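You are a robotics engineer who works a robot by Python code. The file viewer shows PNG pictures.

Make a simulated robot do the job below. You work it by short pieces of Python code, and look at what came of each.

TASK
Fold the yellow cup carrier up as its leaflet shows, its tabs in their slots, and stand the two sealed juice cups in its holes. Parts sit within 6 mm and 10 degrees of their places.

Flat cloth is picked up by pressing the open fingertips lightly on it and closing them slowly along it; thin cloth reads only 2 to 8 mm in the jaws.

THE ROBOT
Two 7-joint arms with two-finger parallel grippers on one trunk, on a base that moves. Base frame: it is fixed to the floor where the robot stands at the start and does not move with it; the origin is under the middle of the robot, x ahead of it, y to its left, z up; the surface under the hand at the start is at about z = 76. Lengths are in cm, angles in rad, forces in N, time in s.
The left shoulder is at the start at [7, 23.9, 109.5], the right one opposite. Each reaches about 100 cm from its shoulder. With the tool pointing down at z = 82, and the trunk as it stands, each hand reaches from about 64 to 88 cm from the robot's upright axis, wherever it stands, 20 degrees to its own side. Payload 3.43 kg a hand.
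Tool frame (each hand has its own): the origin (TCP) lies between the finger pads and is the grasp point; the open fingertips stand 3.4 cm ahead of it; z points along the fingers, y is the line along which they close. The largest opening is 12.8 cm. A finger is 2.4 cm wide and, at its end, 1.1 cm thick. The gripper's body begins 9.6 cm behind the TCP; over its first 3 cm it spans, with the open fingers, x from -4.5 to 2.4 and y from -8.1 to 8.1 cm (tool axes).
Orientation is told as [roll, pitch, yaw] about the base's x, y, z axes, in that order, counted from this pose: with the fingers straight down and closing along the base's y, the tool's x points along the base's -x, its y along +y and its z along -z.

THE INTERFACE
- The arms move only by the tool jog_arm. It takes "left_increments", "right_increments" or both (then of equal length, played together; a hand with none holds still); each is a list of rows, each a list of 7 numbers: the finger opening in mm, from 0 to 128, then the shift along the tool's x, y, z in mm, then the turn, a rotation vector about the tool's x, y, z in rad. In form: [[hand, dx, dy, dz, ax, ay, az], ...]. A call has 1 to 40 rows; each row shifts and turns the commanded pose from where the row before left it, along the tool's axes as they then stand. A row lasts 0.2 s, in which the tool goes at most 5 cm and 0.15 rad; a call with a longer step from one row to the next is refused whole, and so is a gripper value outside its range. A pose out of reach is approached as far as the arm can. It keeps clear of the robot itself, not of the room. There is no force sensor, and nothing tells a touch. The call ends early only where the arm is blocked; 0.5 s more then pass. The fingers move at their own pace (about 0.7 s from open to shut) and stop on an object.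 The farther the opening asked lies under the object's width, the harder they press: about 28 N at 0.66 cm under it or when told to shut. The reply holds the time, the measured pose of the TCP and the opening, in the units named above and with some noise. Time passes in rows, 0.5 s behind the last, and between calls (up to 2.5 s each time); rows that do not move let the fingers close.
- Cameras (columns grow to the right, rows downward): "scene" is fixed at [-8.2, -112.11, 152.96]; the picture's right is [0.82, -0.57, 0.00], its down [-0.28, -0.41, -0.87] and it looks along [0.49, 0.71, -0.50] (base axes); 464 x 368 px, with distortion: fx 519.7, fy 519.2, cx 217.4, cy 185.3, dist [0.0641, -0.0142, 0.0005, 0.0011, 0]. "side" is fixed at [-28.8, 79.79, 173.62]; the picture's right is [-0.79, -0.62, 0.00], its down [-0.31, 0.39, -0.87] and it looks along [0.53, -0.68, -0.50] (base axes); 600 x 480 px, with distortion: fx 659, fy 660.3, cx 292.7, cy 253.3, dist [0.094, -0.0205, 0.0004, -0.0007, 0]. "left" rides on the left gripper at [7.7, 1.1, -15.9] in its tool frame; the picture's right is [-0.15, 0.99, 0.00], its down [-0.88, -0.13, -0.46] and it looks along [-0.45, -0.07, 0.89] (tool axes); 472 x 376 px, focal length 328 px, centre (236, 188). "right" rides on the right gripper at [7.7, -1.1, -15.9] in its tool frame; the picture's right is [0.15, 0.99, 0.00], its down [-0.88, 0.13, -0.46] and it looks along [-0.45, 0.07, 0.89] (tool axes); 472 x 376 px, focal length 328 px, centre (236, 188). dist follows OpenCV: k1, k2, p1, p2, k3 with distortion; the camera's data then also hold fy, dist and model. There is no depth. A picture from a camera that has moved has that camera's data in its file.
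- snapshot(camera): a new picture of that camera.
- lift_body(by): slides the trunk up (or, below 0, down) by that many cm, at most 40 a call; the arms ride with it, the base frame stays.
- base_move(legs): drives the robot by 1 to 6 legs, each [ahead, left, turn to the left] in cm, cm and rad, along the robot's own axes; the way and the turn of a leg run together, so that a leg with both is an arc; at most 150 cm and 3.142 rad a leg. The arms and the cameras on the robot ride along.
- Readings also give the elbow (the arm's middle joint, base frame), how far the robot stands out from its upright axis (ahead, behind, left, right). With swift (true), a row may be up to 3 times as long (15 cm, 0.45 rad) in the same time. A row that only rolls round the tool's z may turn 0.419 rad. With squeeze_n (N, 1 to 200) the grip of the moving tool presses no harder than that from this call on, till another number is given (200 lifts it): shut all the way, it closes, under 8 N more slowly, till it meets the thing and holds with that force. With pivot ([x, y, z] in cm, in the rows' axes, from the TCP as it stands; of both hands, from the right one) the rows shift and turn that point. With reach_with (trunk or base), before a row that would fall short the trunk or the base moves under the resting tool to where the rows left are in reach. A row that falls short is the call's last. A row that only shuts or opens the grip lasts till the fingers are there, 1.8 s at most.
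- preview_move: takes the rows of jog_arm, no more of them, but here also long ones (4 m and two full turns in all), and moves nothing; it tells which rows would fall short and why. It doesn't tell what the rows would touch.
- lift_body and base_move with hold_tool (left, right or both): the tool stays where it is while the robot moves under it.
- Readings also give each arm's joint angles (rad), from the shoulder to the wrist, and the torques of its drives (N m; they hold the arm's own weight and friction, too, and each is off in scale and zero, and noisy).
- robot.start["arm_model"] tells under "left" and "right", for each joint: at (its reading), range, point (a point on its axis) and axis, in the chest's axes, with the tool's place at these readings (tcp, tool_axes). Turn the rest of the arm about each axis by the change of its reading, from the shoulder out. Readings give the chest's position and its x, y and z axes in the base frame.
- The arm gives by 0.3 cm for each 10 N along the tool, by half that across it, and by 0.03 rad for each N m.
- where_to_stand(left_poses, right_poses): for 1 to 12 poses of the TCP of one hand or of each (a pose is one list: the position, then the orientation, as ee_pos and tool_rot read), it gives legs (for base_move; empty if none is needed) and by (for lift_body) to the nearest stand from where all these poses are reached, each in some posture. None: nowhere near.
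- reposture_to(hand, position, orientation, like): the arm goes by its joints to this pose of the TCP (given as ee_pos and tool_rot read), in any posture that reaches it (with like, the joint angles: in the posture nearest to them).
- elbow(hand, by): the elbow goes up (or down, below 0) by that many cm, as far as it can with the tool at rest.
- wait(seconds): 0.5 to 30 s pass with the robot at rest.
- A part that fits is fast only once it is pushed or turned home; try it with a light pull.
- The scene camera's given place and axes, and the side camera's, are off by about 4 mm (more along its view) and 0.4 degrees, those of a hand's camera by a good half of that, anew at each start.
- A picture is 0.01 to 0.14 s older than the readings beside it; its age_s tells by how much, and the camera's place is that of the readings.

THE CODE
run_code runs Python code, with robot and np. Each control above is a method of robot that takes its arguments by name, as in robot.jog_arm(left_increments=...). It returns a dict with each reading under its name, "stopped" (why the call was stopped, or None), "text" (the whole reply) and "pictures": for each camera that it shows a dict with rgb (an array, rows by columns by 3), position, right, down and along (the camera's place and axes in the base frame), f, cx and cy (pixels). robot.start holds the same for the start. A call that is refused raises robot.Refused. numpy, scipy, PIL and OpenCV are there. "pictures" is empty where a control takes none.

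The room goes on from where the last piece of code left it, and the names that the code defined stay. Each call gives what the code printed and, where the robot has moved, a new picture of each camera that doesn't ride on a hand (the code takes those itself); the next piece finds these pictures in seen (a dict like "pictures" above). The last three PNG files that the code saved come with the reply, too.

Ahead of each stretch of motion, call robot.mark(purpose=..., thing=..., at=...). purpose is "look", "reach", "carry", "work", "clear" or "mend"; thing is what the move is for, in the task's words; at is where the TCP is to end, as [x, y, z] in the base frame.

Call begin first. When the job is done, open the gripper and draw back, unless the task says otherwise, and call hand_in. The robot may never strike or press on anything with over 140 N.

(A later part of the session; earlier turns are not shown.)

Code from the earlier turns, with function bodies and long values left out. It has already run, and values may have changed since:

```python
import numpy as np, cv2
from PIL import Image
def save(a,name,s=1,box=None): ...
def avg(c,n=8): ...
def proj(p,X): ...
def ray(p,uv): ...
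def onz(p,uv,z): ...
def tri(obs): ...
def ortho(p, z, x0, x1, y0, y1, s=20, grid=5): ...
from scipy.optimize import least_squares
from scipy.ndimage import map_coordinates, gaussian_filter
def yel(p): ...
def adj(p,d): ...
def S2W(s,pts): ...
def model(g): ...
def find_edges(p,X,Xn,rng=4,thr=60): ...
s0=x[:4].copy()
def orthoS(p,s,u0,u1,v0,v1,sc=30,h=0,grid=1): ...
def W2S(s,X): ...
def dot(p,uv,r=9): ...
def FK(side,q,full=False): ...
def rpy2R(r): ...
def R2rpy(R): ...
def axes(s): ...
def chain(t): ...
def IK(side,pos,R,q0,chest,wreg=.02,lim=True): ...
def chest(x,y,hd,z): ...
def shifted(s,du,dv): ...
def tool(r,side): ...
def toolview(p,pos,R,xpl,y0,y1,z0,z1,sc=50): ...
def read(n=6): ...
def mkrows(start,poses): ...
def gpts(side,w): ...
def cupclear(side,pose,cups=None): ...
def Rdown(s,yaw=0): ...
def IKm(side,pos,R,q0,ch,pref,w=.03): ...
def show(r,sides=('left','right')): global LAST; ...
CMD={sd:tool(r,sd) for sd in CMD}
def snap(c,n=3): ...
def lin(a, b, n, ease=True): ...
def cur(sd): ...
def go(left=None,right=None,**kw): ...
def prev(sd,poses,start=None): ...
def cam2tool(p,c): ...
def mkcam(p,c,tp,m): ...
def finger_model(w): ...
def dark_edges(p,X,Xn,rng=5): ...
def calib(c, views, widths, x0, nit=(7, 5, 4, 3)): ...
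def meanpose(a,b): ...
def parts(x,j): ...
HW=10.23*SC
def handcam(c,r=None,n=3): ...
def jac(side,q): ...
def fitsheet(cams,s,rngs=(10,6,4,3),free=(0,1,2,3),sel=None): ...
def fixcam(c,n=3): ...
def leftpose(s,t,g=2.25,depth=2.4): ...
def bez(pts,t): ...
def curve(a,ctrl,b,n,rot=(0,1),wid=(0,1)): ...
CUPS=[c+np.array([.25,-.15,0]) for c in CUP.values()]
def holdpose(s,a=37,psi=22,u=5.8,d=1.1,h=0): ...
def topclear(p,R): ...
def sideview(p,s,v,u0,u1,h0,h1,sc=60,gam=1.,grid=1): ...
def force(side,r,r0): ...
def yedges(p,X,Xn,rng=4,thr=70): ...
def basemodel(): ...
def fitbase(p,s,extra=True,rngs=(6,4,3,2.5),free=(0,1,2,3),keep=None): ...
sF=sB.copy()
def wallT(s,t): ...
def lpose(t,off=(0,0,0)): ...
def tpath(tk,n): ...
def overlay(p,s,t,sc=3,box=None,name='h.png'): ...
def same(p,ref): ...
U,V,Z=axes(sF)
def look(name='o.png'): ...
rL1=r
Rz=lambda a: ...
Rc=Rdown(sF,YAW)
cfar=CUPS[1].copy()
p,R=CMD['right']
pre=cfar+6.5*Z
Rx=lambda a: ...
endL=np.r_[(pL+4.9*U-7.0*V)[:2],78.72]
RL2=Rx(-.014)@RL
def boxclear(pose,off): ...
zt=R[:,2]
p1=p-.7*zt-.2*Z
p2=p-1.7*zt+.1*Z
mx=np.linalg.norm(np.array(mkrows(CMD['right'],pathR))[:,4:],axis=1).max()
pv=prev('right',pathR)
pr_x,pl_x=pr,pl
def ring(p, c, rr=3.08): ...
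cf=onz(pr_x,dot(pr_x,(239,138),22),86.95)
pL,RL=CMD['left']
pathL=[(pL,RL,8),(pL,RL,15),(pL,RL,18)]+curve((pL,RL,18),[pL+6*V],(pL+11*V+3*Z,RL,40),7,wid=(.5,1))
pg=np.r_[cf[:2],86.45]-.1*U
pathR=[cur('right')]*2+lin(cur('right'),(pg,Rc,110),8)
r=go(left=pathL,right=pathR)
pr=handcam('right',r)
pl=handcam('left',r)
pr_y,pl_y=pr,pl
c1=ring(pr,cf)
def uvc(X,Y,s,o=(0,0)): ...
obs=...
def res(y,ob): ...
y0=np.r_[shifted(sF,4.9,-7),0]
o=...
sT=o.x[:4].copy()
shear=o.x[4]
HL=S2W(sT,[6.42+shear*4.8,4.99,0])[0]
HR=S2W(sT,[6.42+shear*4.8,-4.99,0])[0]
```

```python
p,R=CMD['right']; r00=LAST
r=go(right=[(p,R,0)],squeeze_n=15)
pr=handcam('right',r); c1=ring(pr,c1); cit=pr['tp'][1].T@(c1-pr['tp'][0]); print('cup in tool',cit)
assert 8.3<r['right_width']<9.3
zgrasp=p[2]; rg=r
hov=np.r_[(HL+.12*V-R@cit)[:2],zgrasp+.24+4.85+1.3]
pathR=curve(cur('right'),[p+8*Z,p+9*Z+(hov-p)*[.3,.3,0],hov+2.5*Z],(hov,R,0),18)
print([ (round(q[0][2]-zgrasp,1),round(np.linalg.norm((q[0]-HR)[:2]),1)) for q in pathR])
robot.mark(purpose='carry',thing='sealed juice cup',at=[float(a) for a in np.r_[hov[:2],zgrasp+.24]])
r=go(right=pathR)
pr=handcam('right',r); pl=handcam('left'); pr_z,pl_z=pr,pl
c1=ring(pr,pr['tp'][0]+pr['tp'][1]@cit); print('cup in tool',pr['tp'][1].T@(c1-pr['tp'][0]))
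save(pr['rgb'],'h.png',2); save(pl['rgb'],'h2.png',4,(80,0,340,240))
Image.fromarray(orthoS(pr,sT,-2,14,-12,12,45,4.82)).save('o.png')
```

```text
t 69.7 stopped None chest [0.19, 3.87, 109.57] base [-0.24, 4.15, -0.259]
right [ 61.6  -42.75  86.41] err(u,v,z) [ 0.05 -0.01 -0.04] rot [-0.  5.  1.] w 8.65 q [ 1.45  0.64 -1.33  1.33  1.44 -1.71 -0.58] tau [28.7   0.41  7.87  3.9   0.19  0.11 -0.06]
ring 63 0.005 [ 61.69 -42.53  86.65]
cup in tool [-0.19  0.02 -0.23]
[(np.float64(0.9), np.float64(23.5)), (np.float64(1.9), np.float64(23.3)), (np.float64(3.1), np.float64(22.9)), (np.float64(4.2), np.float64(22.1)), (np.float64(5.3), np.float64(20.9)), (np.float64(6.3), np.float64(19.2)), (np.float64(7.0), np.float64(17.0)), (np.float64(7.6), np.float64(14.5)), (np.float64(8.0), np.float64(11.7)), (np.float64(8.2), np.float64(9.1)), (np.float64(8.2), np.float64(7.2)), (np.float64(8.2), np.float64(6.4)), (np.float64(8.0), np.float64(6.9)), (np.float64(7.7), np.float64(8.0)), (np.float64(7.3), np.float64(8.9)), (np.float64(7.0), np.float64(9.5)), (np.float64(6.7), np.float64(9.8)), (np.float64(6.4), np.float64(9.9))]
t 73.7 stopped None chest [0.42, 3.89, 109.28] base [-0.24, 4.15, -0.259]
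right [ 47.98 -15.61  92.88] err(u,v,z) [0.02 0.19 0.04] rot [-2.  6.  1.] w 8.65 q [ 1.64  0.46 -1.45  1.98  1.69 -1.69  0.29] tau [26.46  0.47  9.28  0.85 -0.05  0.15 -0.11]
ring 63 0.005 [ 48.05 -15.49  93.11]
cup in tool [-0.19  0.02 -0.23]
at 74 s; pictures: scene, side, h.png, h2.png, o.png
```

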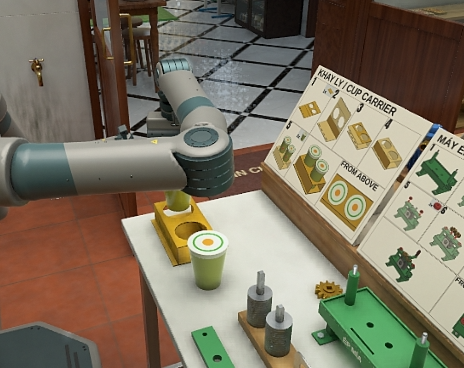

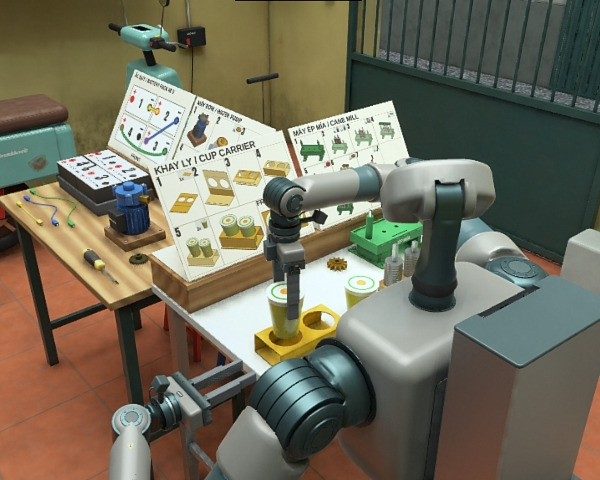

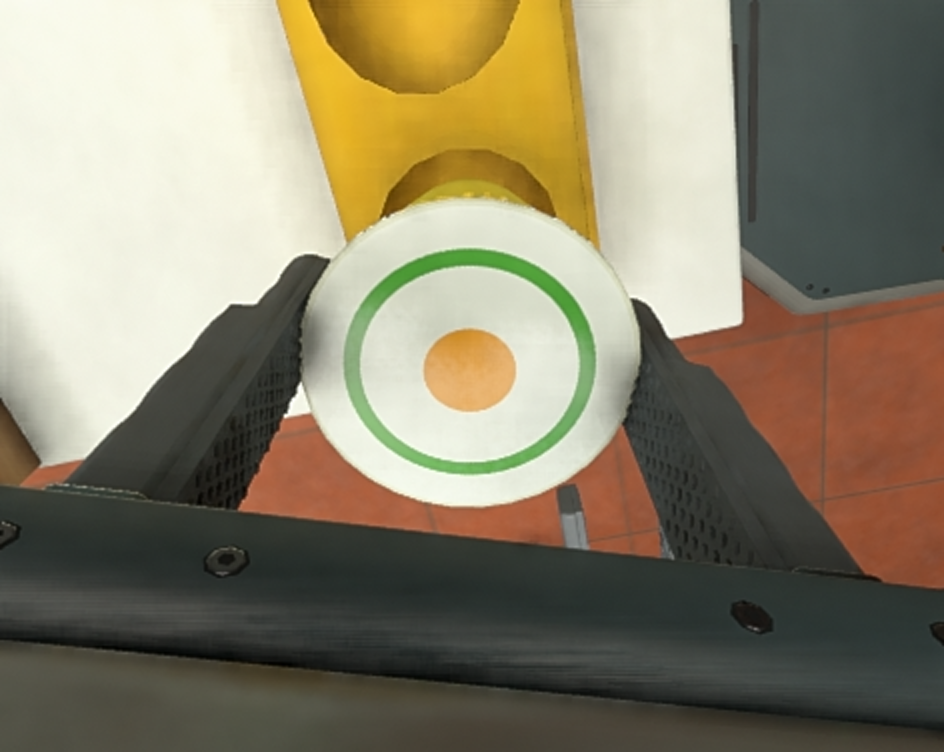

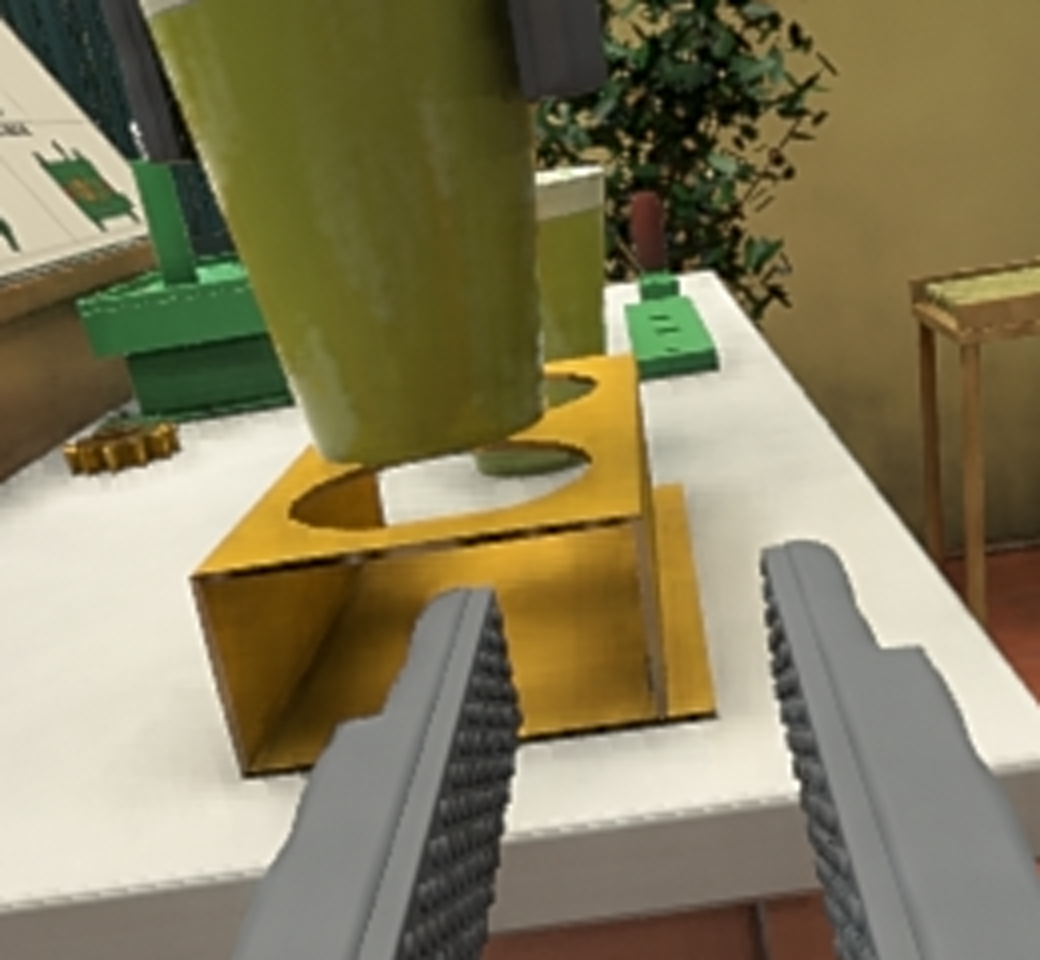

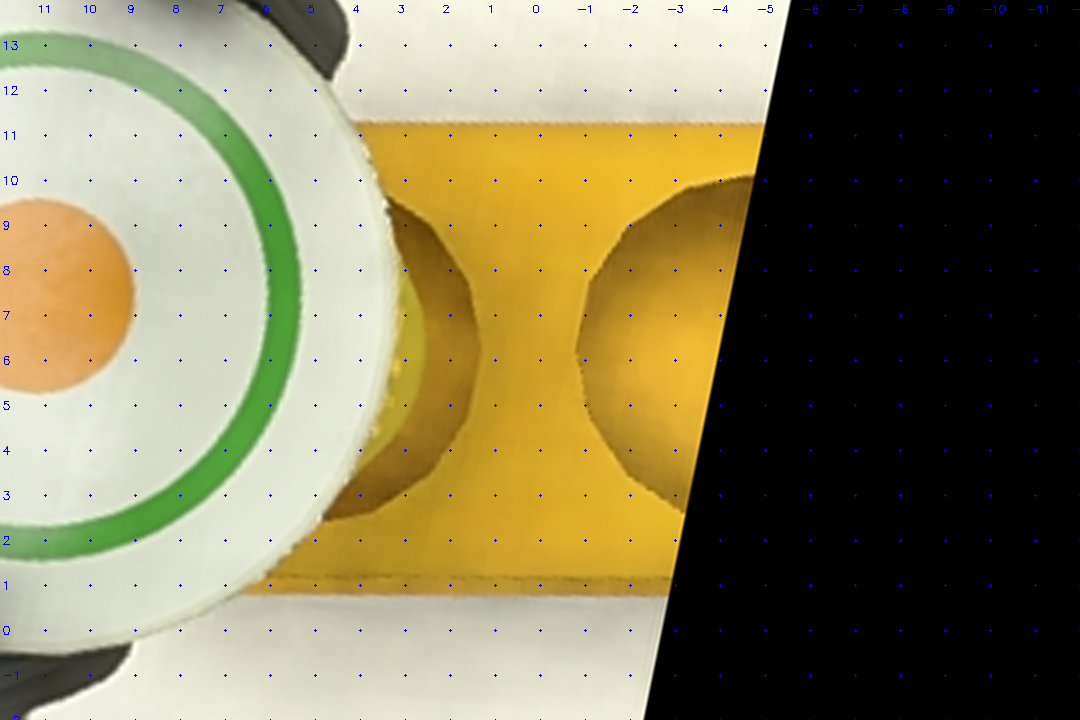

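```python
print(W2S(sT,c1)); r01=LAST
p,R=CMD['right']; tg=np.r_[p[:2],zgrasp+.1]
r=go(right=lin(cur('right'),(tg+.5*Z,R,0),7)+[(tg+.2*Z,R,0),(tg,R,0)])
print('force',force('right',r,r01))
pr=handcam('right',r); pl=handcam('left')
c1=ring(pr,pr['tp'][0]+pr['tp'][1]@cit); print('cup in tool',pr['tp'][1].T@(c1-pr['tp'][0]),W2S(sT,c1))
save(pl['rgb'],'h2.png',4,(80,0,340,240))
Image.fromarray(orthoS(pr,sT,-2,14,-12,12,45,4.82)).save('o.png')
```

```text
[[ 6.24  5.25 16.85]]
t 75.7 stopped None chest [0.41, 3.89, 109.28] base [-0.24, 4.15, -0.259]
right [ 47.93 -15.69  86.56] err(u,v,z) [-0.02  0.11  0.01] rot [-2.  6.  1.] w 8.65 q [ 1.54  0.46 -1.5   2.    1.57 -1.63  0.29] tau [25.81 -0.6   8.74  1.86 -0.1   0.26 -0.1 ]
force [ 1.9  -1.31  0.94]
ring 63 0.005 [ 48.07 -15.55  86.87]
cup in tool [-0.19  0.02 -0.23] [[ 6.27  5.2  10.61]]
at 76 s; pictures: scene, side, h2.png, o.png
```

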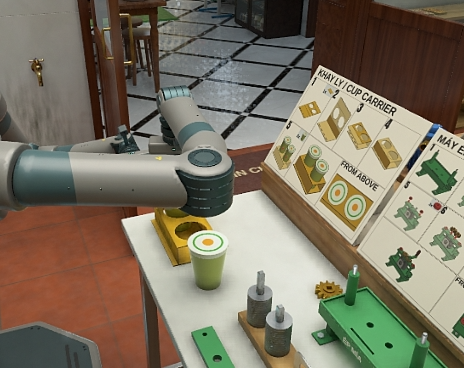

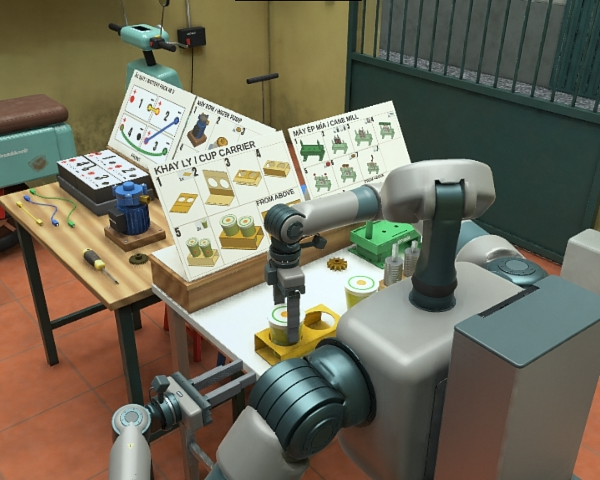

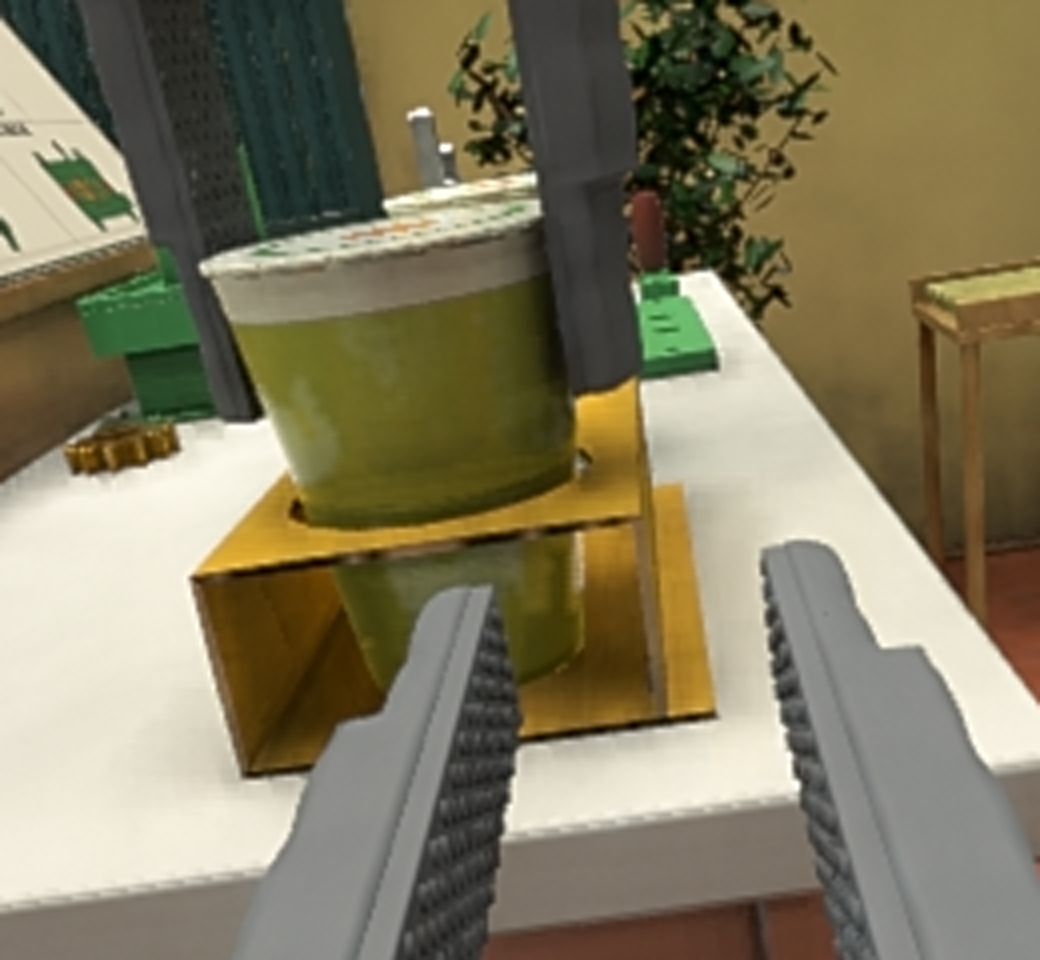

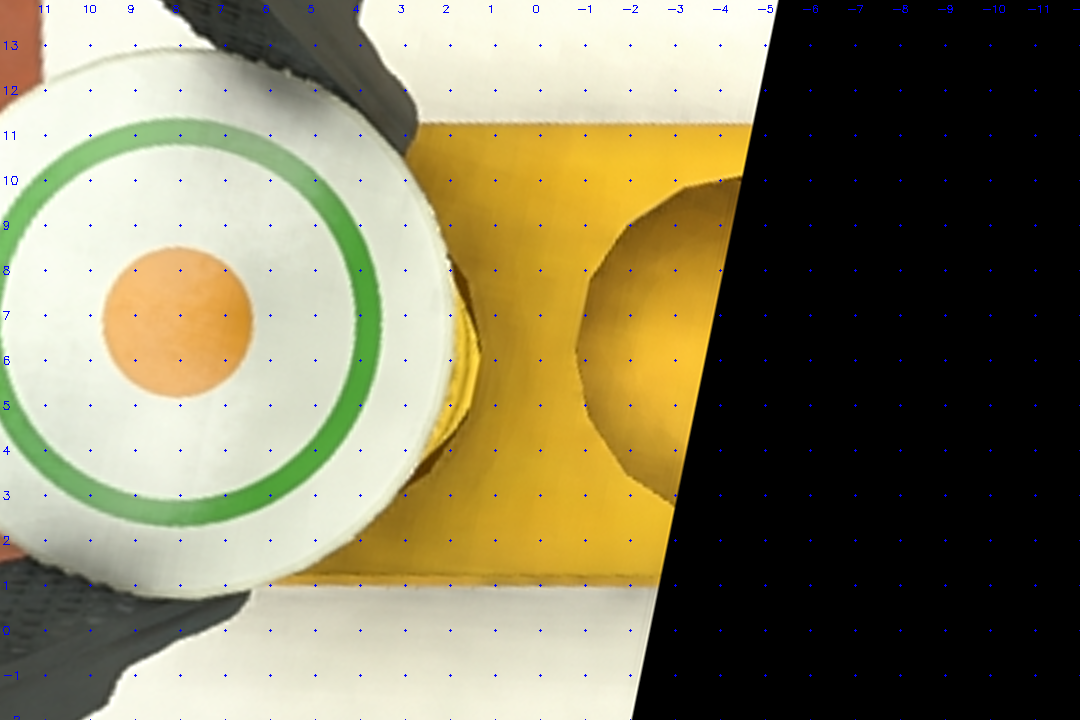

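```python
p,R=CMD['right']; p1=p-.12*Z
cn=CUPS[0]+np.array([-.18,.14,0]); pg=np.r_[cn[:2],zgrasp]
pathR=[(p1,R,0),(p1,R,100),(p1,R,114),(p1+.2*Z,R,114)]+curve((p1+.2*Z,R,114),[p1+9*Z,(p1+pg)/2+7*Z,pg+9*Z],(pg,R,114),16)
print(np.array([cupclear('right',q,[c1+[0,0,.1],cn]) for q in pathR]).min(0))
robot.mark(purpose='clear',thing='sealed juice cup',at=[float(a) for a in p1+5*Z])
r=go(right=pathR[:4])
robot.mark(purpose='reach',thing='sealed juice cup',at=[float(a) for a in pg])
assert r['right_width']>10.8
r=go(right=pathR[4:])
pr=handcam('right',r); pl=handcam('left')
c2=ring(pr,np.r_[cn[:2],86.64]); cit2=pr['tp'][1].T@(c2-pr['tp'][0]); print('cup in tool',cit2)
save(pr['rgb'],'h.png',2); save(pl['rgb'],'h2.png',4,(80,0,340,240))
```

```text
[0.   0.87 7.2 ]
t 77.6 stopped None chest [0.39, 3.9, 109.28] base [-0.24, 4.15, -0.259]
right [ 47.94 -15.68  86.62] err(u,v,z) [-0.01  0.12 -0.01] rot [ 2. -4.  3.] w 11.41 q [ 1.54  0.47 -1.5   2.01  1.56 -1.63  0.29] tau [25.13  0.81  8.3   2.81 -0.05  0.11 -0.01]
t 81.2 stopped None chest [0.46, 3.94, 109.62] base [-0.24, 4.15, -0.259]
right [ 41.85 -37.75  86.46] err(u,v,z) [-0.14  0.04  0.01] rot [ 2. -3.  3.] w 11.41 q [ 1.49  0.99 -1.45  2.1   1.55 -1.63 -0.14] tau [19.94  1.33  8.07  1.83  0.04 -0.03 -0.13]
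ring 63 0.003 [ 42.04 -37.72  86.75]
cup in tool [-0.03 -0.1  -0.24]
at 81 s; pictures: scene, side, h.png, h2.png
```

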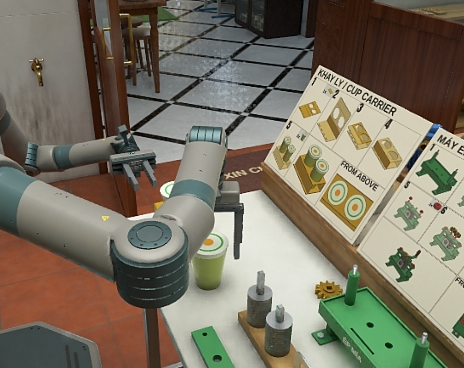

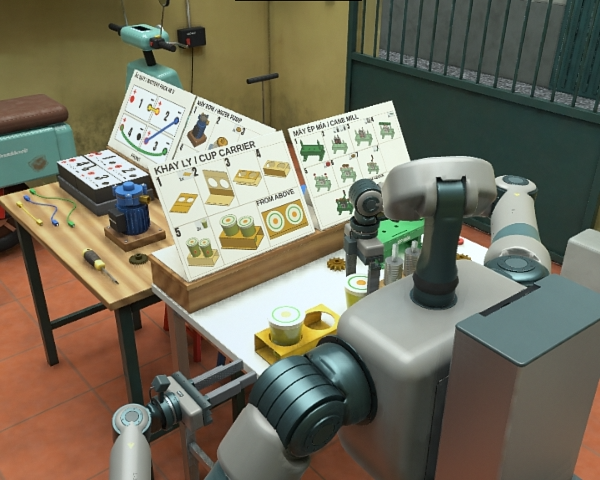

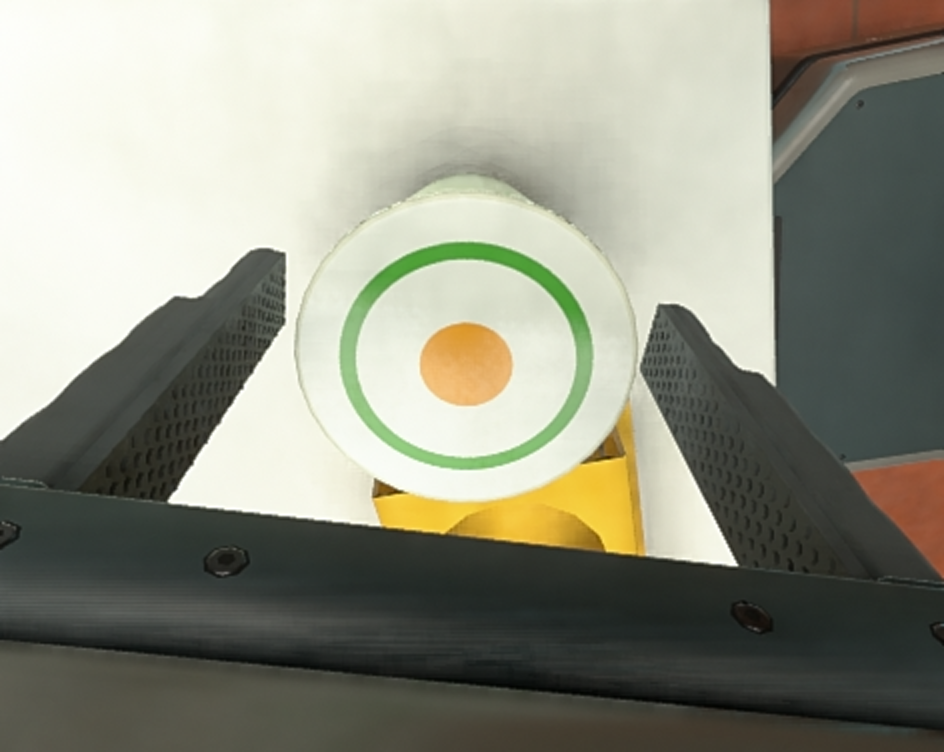

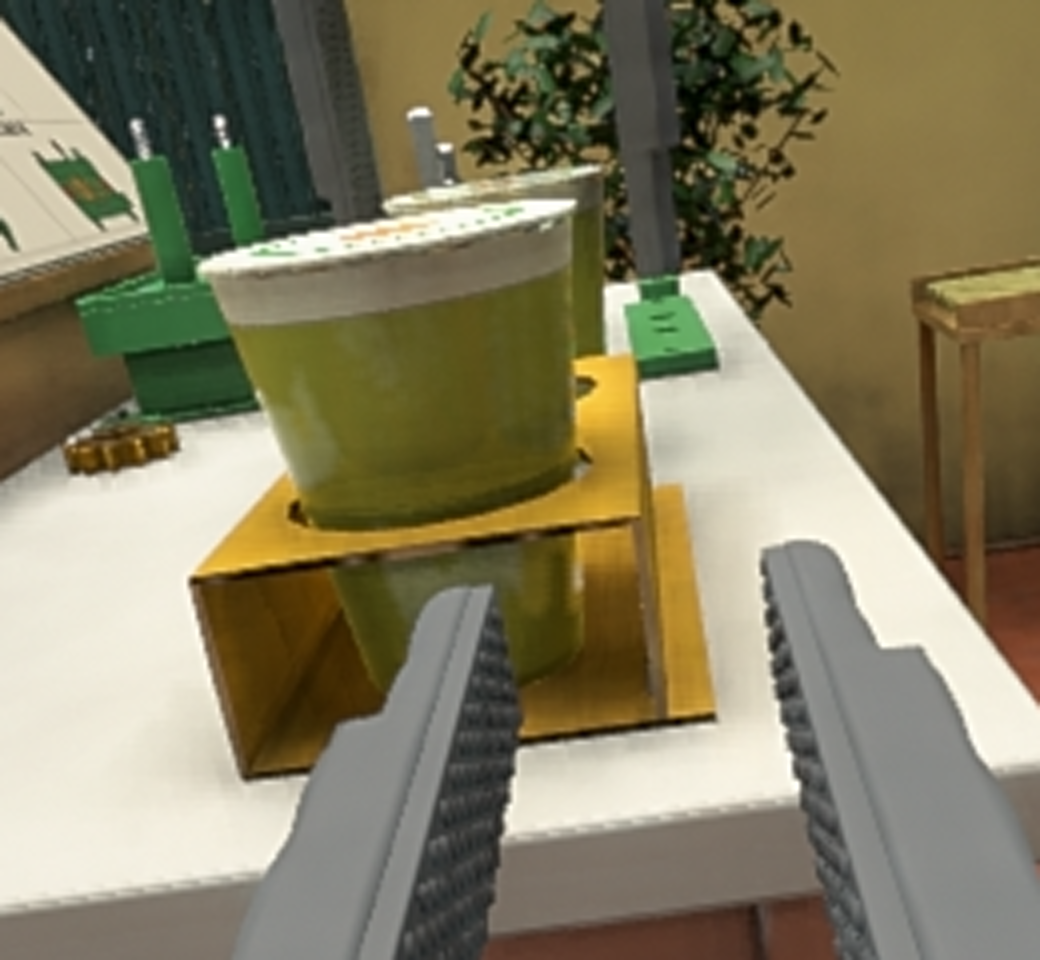

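```python
p,R=CMD['right']
r=go(right=[(p,R,0)],squeeze_n=15)
pr=handcam('right',r); c2=ring(pr,c2); cit2=pr['tp'][1].T@(c2-pr['tp'][0]); print('cup in tool',cit2)
assert 8.3<r['right_width']<9.3
H2=S2W(sT,[6.24,-4.76,0])[0]
hov=np.r_[(H2-.1*V-R@cit2)[:2],zgrasp+.24+4.85+1.3]
pathR=curve(cur('right'),[p+8.5*Z,p+8.5*Z+(hov-p)*[.15,.15,0],hov+1.5*Z],(hov,R,0),14)
print([(float(round(q[0][2]-zgrasp,1)),float(round(np.linalg.norm((q[0]-H2)[:2]),1))) for q in pathR])
assert all(q[0][2]-zgrasp>5.8 or np.linalg.norm((q[0]-H2)[:2])>10 for q in pathR)
robot.mark(purpose='carry',thing='sealed juice cup',at=[float(a) for a in np.r_[hov[:2],zgrasp+.24]])
r=go(right=pathR)
pr=handcam('right',r); pl=handcam('left')
c2=ring(pr,pr['tp'][0]+pr['tp'][1]@cit2); print('cup in tool',pr['tp'][1].T@(c2-pr['tp'][0]),W2S(sT,c2))
save(pr['rgb'],'h.png',2)
Image.fromarray(orthoS(pr,sT,-2,14,-14,4,55,4.82)).save('o.png')
```

```text
t 83.2 stopped None chest [0.46, 3.94, 109.62] base [-0.24, 4.15, -0.259]
right [ 41.85 -37.76  86.49] err(u,v,z) [-0.14  0.03  0.04] rot [4. 0. 3.] w 8.71 q [ 1.49  0.99 -1.45  2.1   1.56 -1.64 -0.14] tau [19.76  0.85  7.96  2.53  0.1   0.02 -0.05]
ring 63 0.004 [ 41.93 -37.65  86.64]
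cup in tool [-0.05  0.01 -0.23]
[(1.2, 13.1), (2.7, 13.0), (4.2, 12.7), (5.5, 12.2), (6.6, 11.3), (7.3, 10.0), (7.7, 8.3), (7.8, 6.4), (7.7, 4.5), (7.5, 2.8), (7.2, 1.5), (6.9, 0.6), (6.6, 0.2), (6.4, 0.2)]
t 86.4 stopped None chest [0.43, 3.9, 109.27] base [-0.24, 4.15, -0.259]
right [ 45.68 -25.34  92.74] err(u,v,z) [ 0.06  0.04 -0.1 ] rot [3. 1. 3.] w 8.71 q [ 1.63  0.69 -1.43  2.07  1.69 -1.7   0.14] tau [24.53 -0.58  9.    0.79 -0.08  0.13 -0.1 ]
ring 63 0.005 [ 45.72 -25.26  93.05]
cup in tool [-0.05  0.02 -0.22] [[ 6.31 -4.79 16.79]]
at 86 s; pictures: scene, side, h.png, o.png
```

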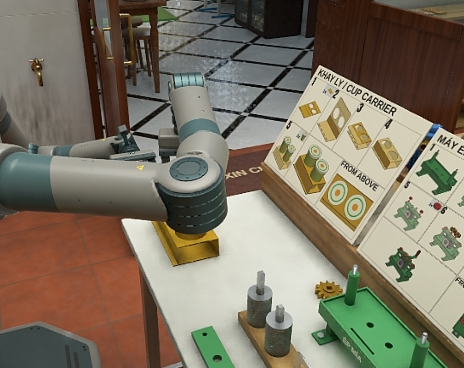

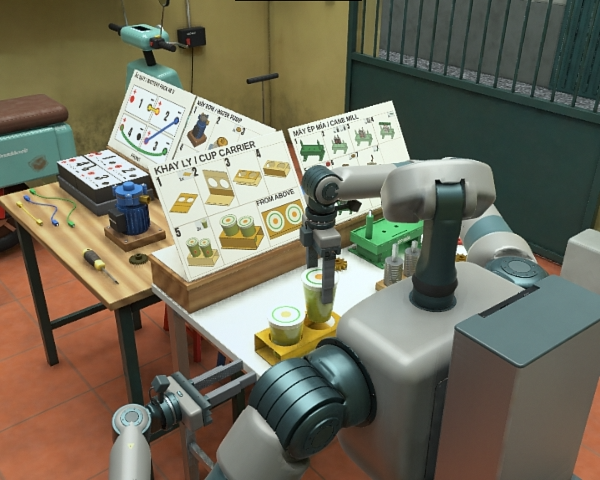

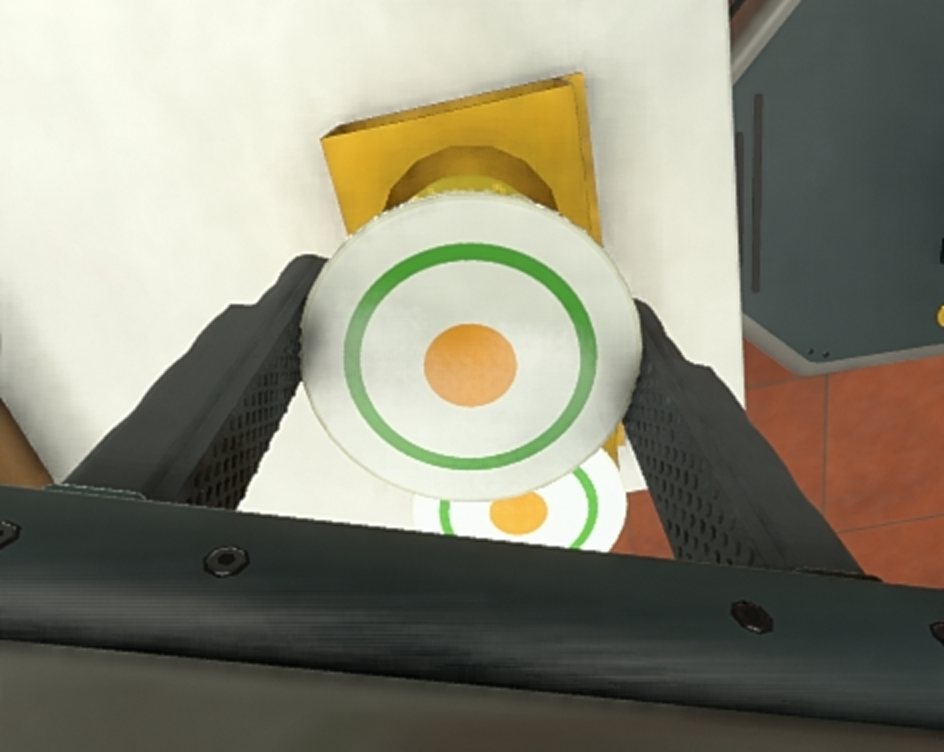

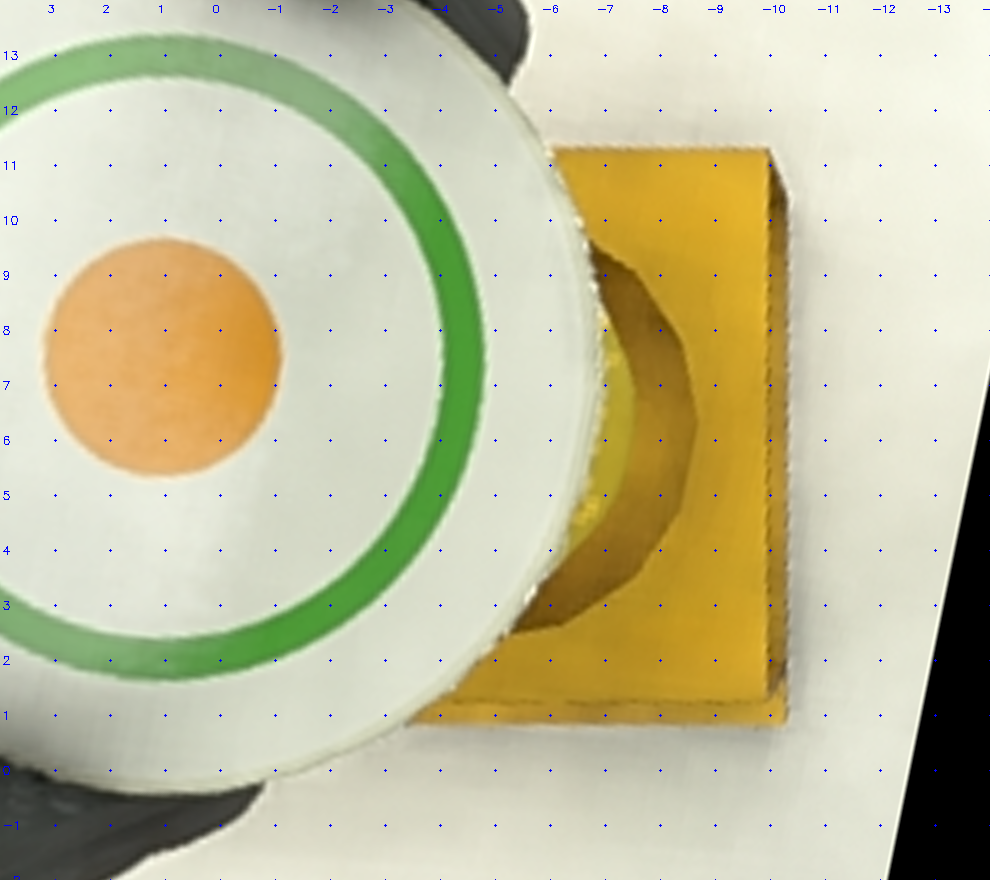

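```python
r01=LAST
p,R=CMD['right']; tg=np.r_[p[:2],zgrasp+.12]
r=go(right=lin(cur('right'),(tg+.5*Z,R,0),7)+[(tg+.2*Z,R,0),(tg,R,0)])
print('force',force('right',r,r01))
pr=handcam('right',r); pl=handcam('left')
c2=ring(pr,pr['tp'][0]+pr['tp'][1]@cit2); print('cup in tool',pr['tp'][1].T@(c2-pr['tp'][0]),W2S(sT,c2))
save(pr['rgb'],'h.png',2)
```

```text
t 88.3 stopped None chest [0.42, 3.9, 109.28] base [-0.24, 4.15, -0.259]
right [ 45.58 -25.32  86.68] err(u,v,z) [-0.04  0.03  0.11] rot [3. 1. 3.] w 8.71 q [ 1.53  0.7  -1.48  2.08  1.57 -1.64  0.14] tau [23.47 -0.17  8.29  2.15  0.12  0.11 -0.11]
force [3.18 0.8  0.62]
ring 63 0.005 [ 45.66 -25.24  87.  ]
cup in tool [-0.05  0.02 -0.22] [[ 6.25 -4.78 10.74]]
at 88 s; pictures: scene, side, h.png
```

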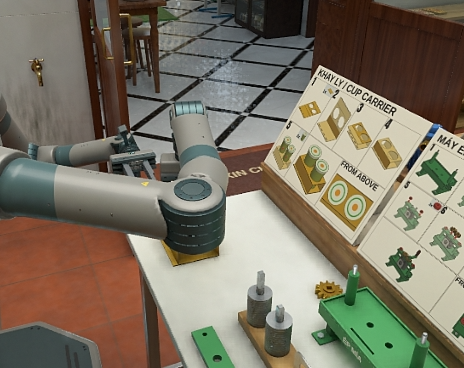

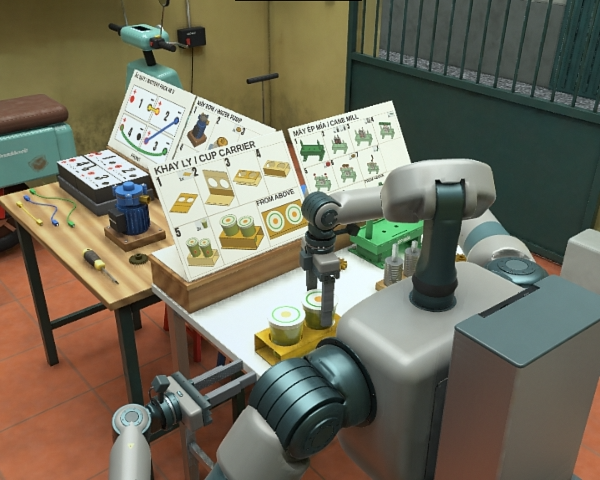

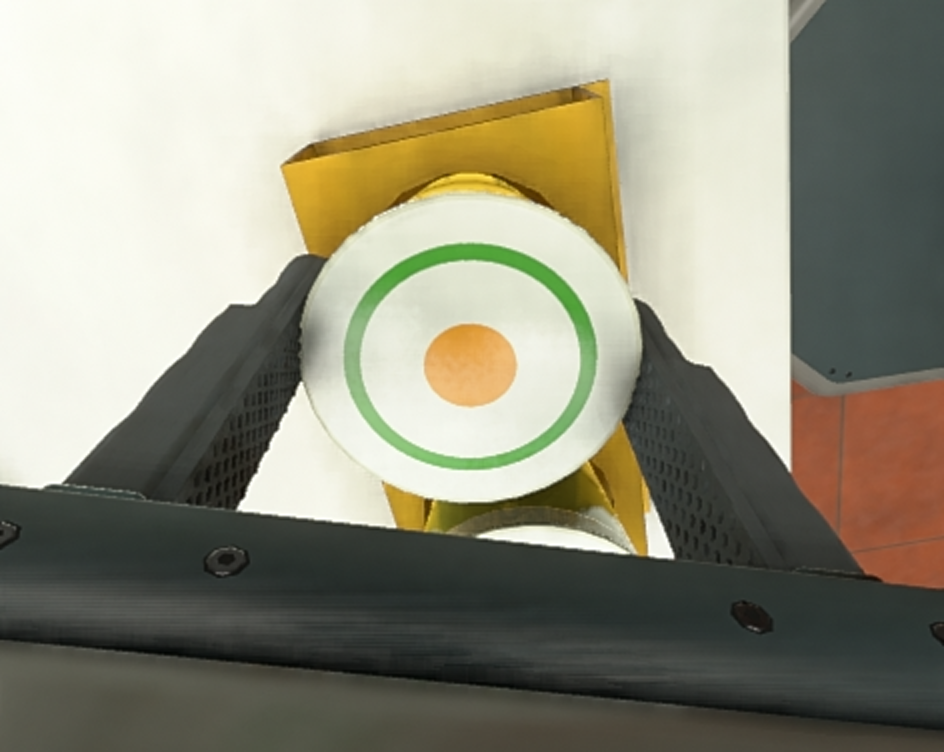

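```python
p,R=CMD['right']; p1=p-.2*Z
pe=p1+16*Z-5*V
robot.mark(purpose='clear',thing='sealed juice cup',at=[float(a) for a in pe])
r=go(right=[(p1,R,0),(p1,R,0),(p1,R,100),(p1,R,116),(p1+.2*Z,R,116)])
assert r['right_width']>11
pL,RL=CMD['left']
r=go(right=curve(cur('right'),[p1+11*Z],(pe,R,128),10,wid=(.4,1)),left=lin(cur('left'),(pL+7*V+4*Z,RL,128),10),squeeze_n=200)
pr=handcam('right',r); pl=handcam('left',r)
for v in [5.24,-4.76]:
    c=ring(pr,S2W(sT,[6.25,v,10.6])[0]); print(W2S(sT,c))
save(pr['rgb'],'h.png',2); save(pl['rgb'],'h2.png',5,(120,0,340,200))
save(snap('scene',6)['rgb'],'s.png',8,(120,160,260,290))
```

```text
t 90.3 stopped None chest [0.4, 3.92, 109.27] base [-0.24, 4.15, -0.259]
right [ 45.6  -25.3   86.63] err(u,v,z) [-0.03  0.06  0.06] rot [-4. -2.  2.] w 11.63 q [ 1.53  0.7  -1.48  2.09  1.57 -1.64  0.14] tau [23.82  0.37  8.14  2.03  0.06 -0.05 -0.06]
t 92.8 stopped None chest [0.22, 3.92, 109.34] base [-0.24, 4.15, -0.259]
left [48.77  9.08 85.7 ] err(u,v,z) [-0.15 -0.01 -0.02] rot [ 1. -3.  0.] w 12.8 q [ 0.13  0.74 -0.18  1.97 -0.9   1.16 -1.26] tau [14.89 18.38 10.59  2.81  0.75 -0.39  0.34]
right [ 44.5  -30.29 102.38] err(u,v,z) [ 0.07 -0.05  0.01] rot [ 2. -2.  3.] w 12.79 q [ 1.81  0.78 -1.41  2.    1.87 -1.79  0.02] tau [22.44 -2.83  7.63 -0.15 -0.08 -0.01 -0.04]
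ring 63 0.006 [ 48.03 -15.52  86.81]
[[ 6.22  5.22 10.54]]
ring 63 0.006 [ 45.64 -25.32  86.85]
[[ 6.25 -4.86 10.58]]
at 93 s; pictures: scene, side, h.png, h2.png, s.png
```

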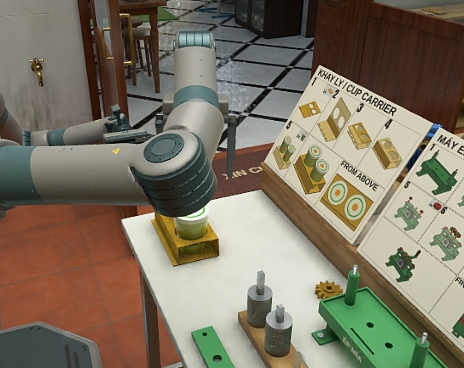

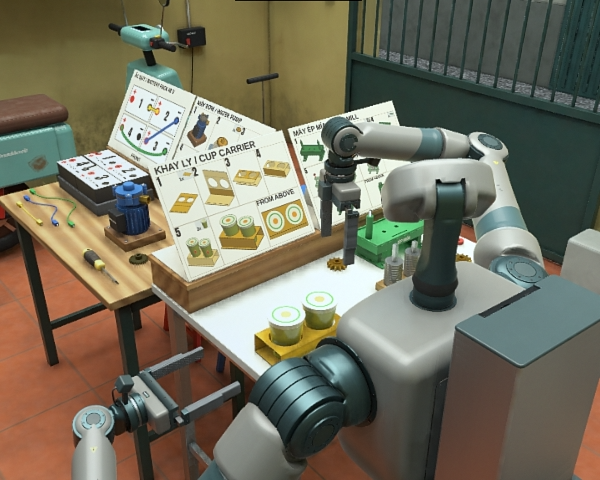

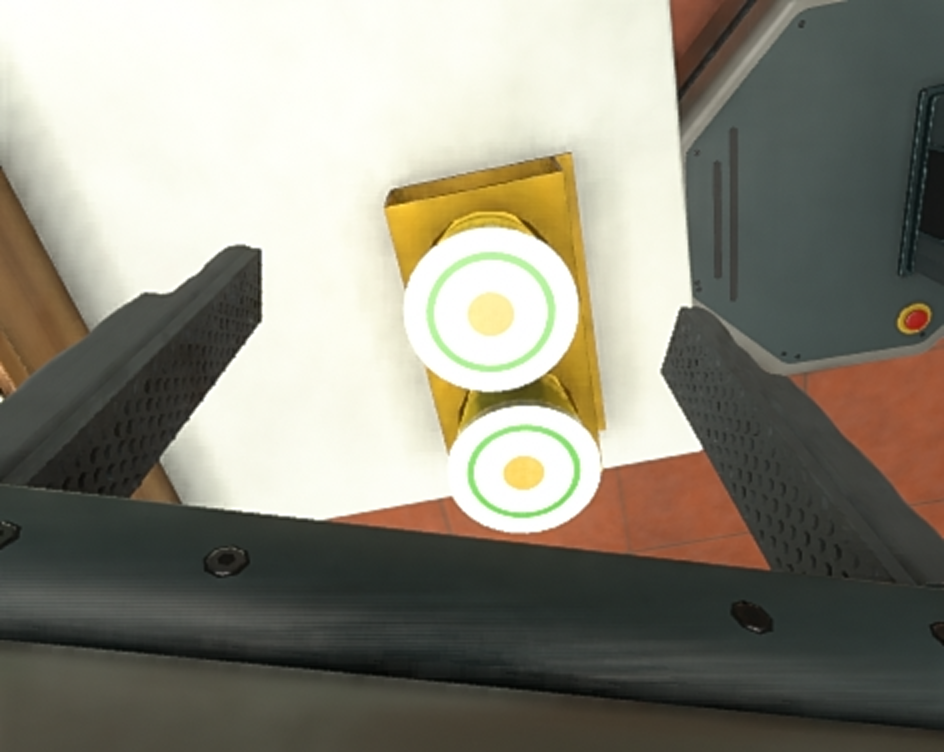

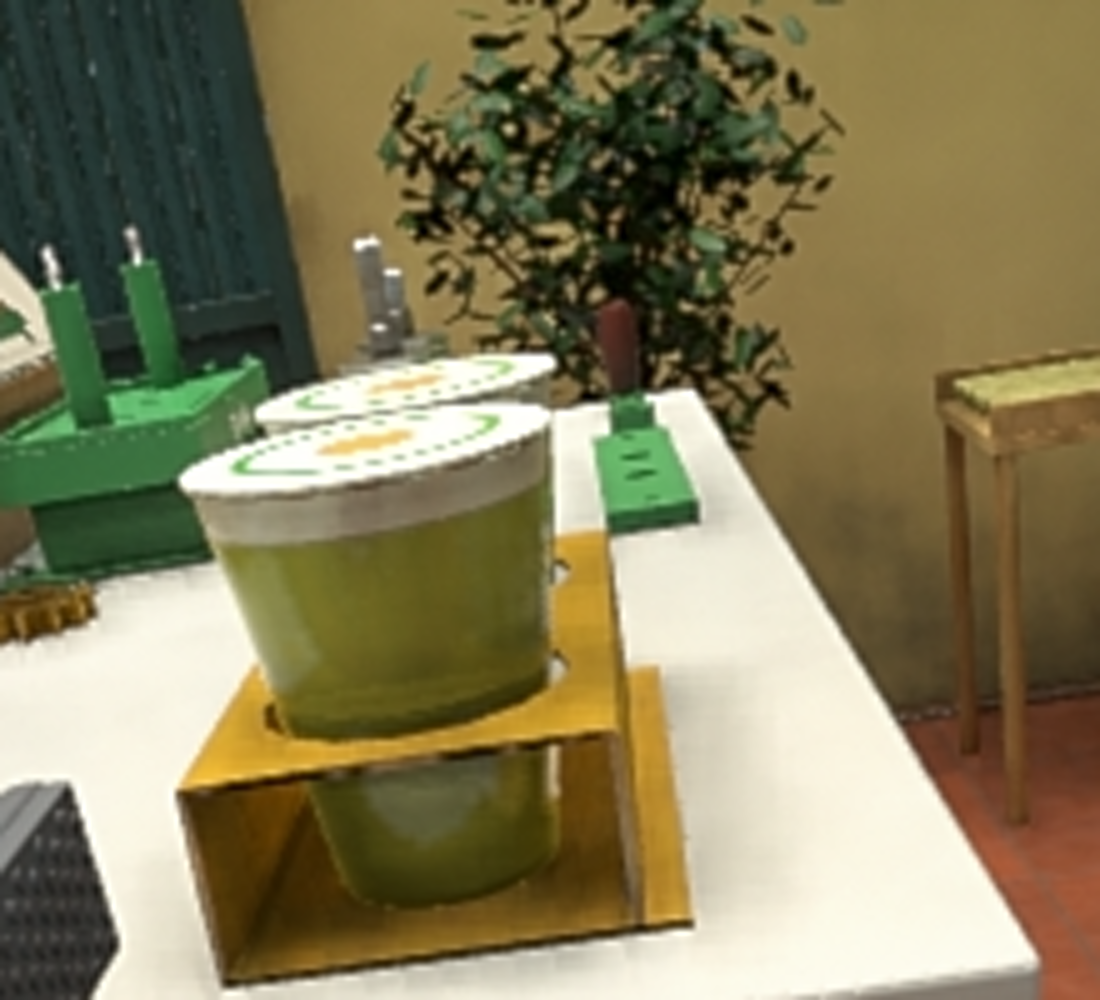

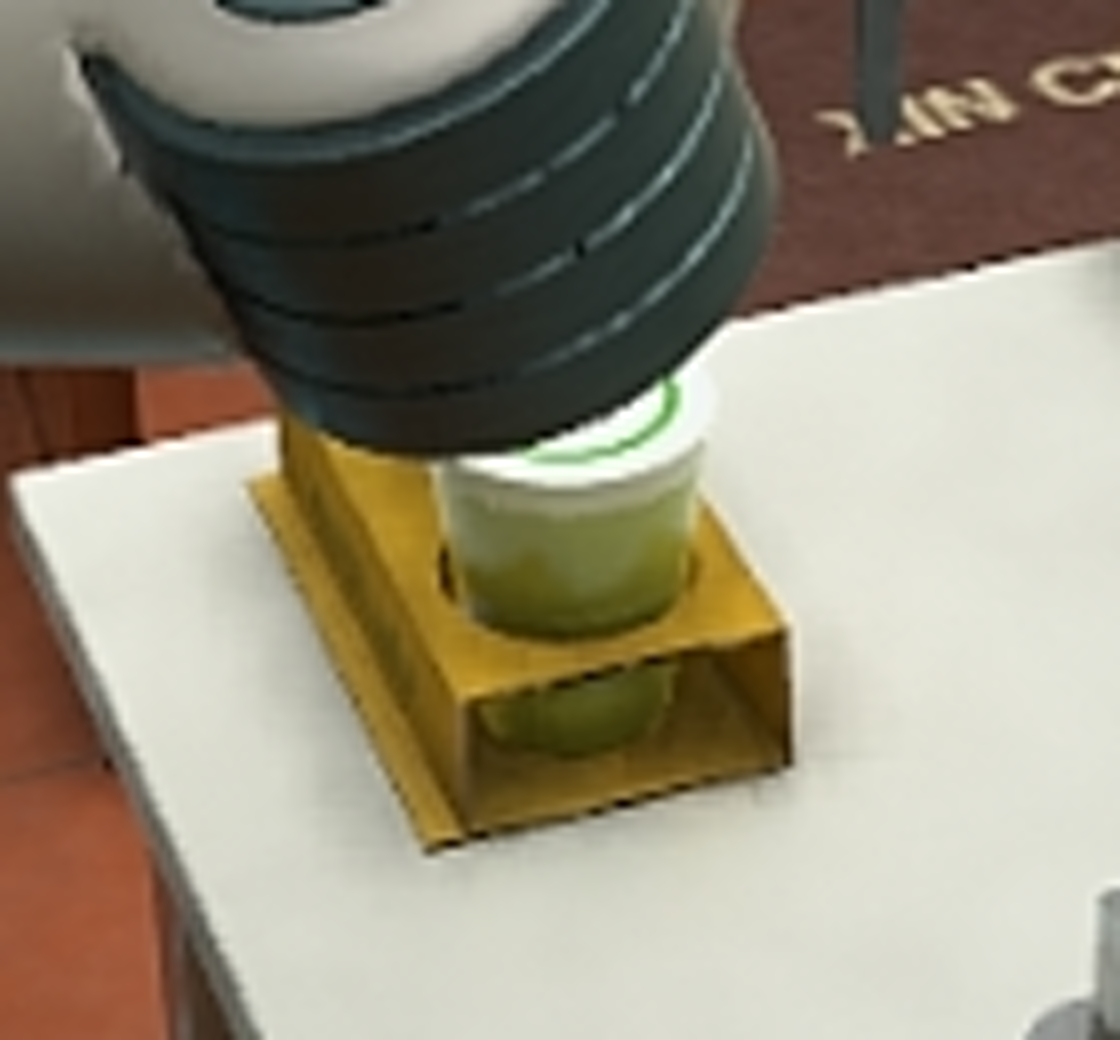

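```python
pd2=snap('side',8); save(pd2['rgb'],'d.png',7,(150,150,345,375))
```

```text
at 93 s; pictures: d.png
```

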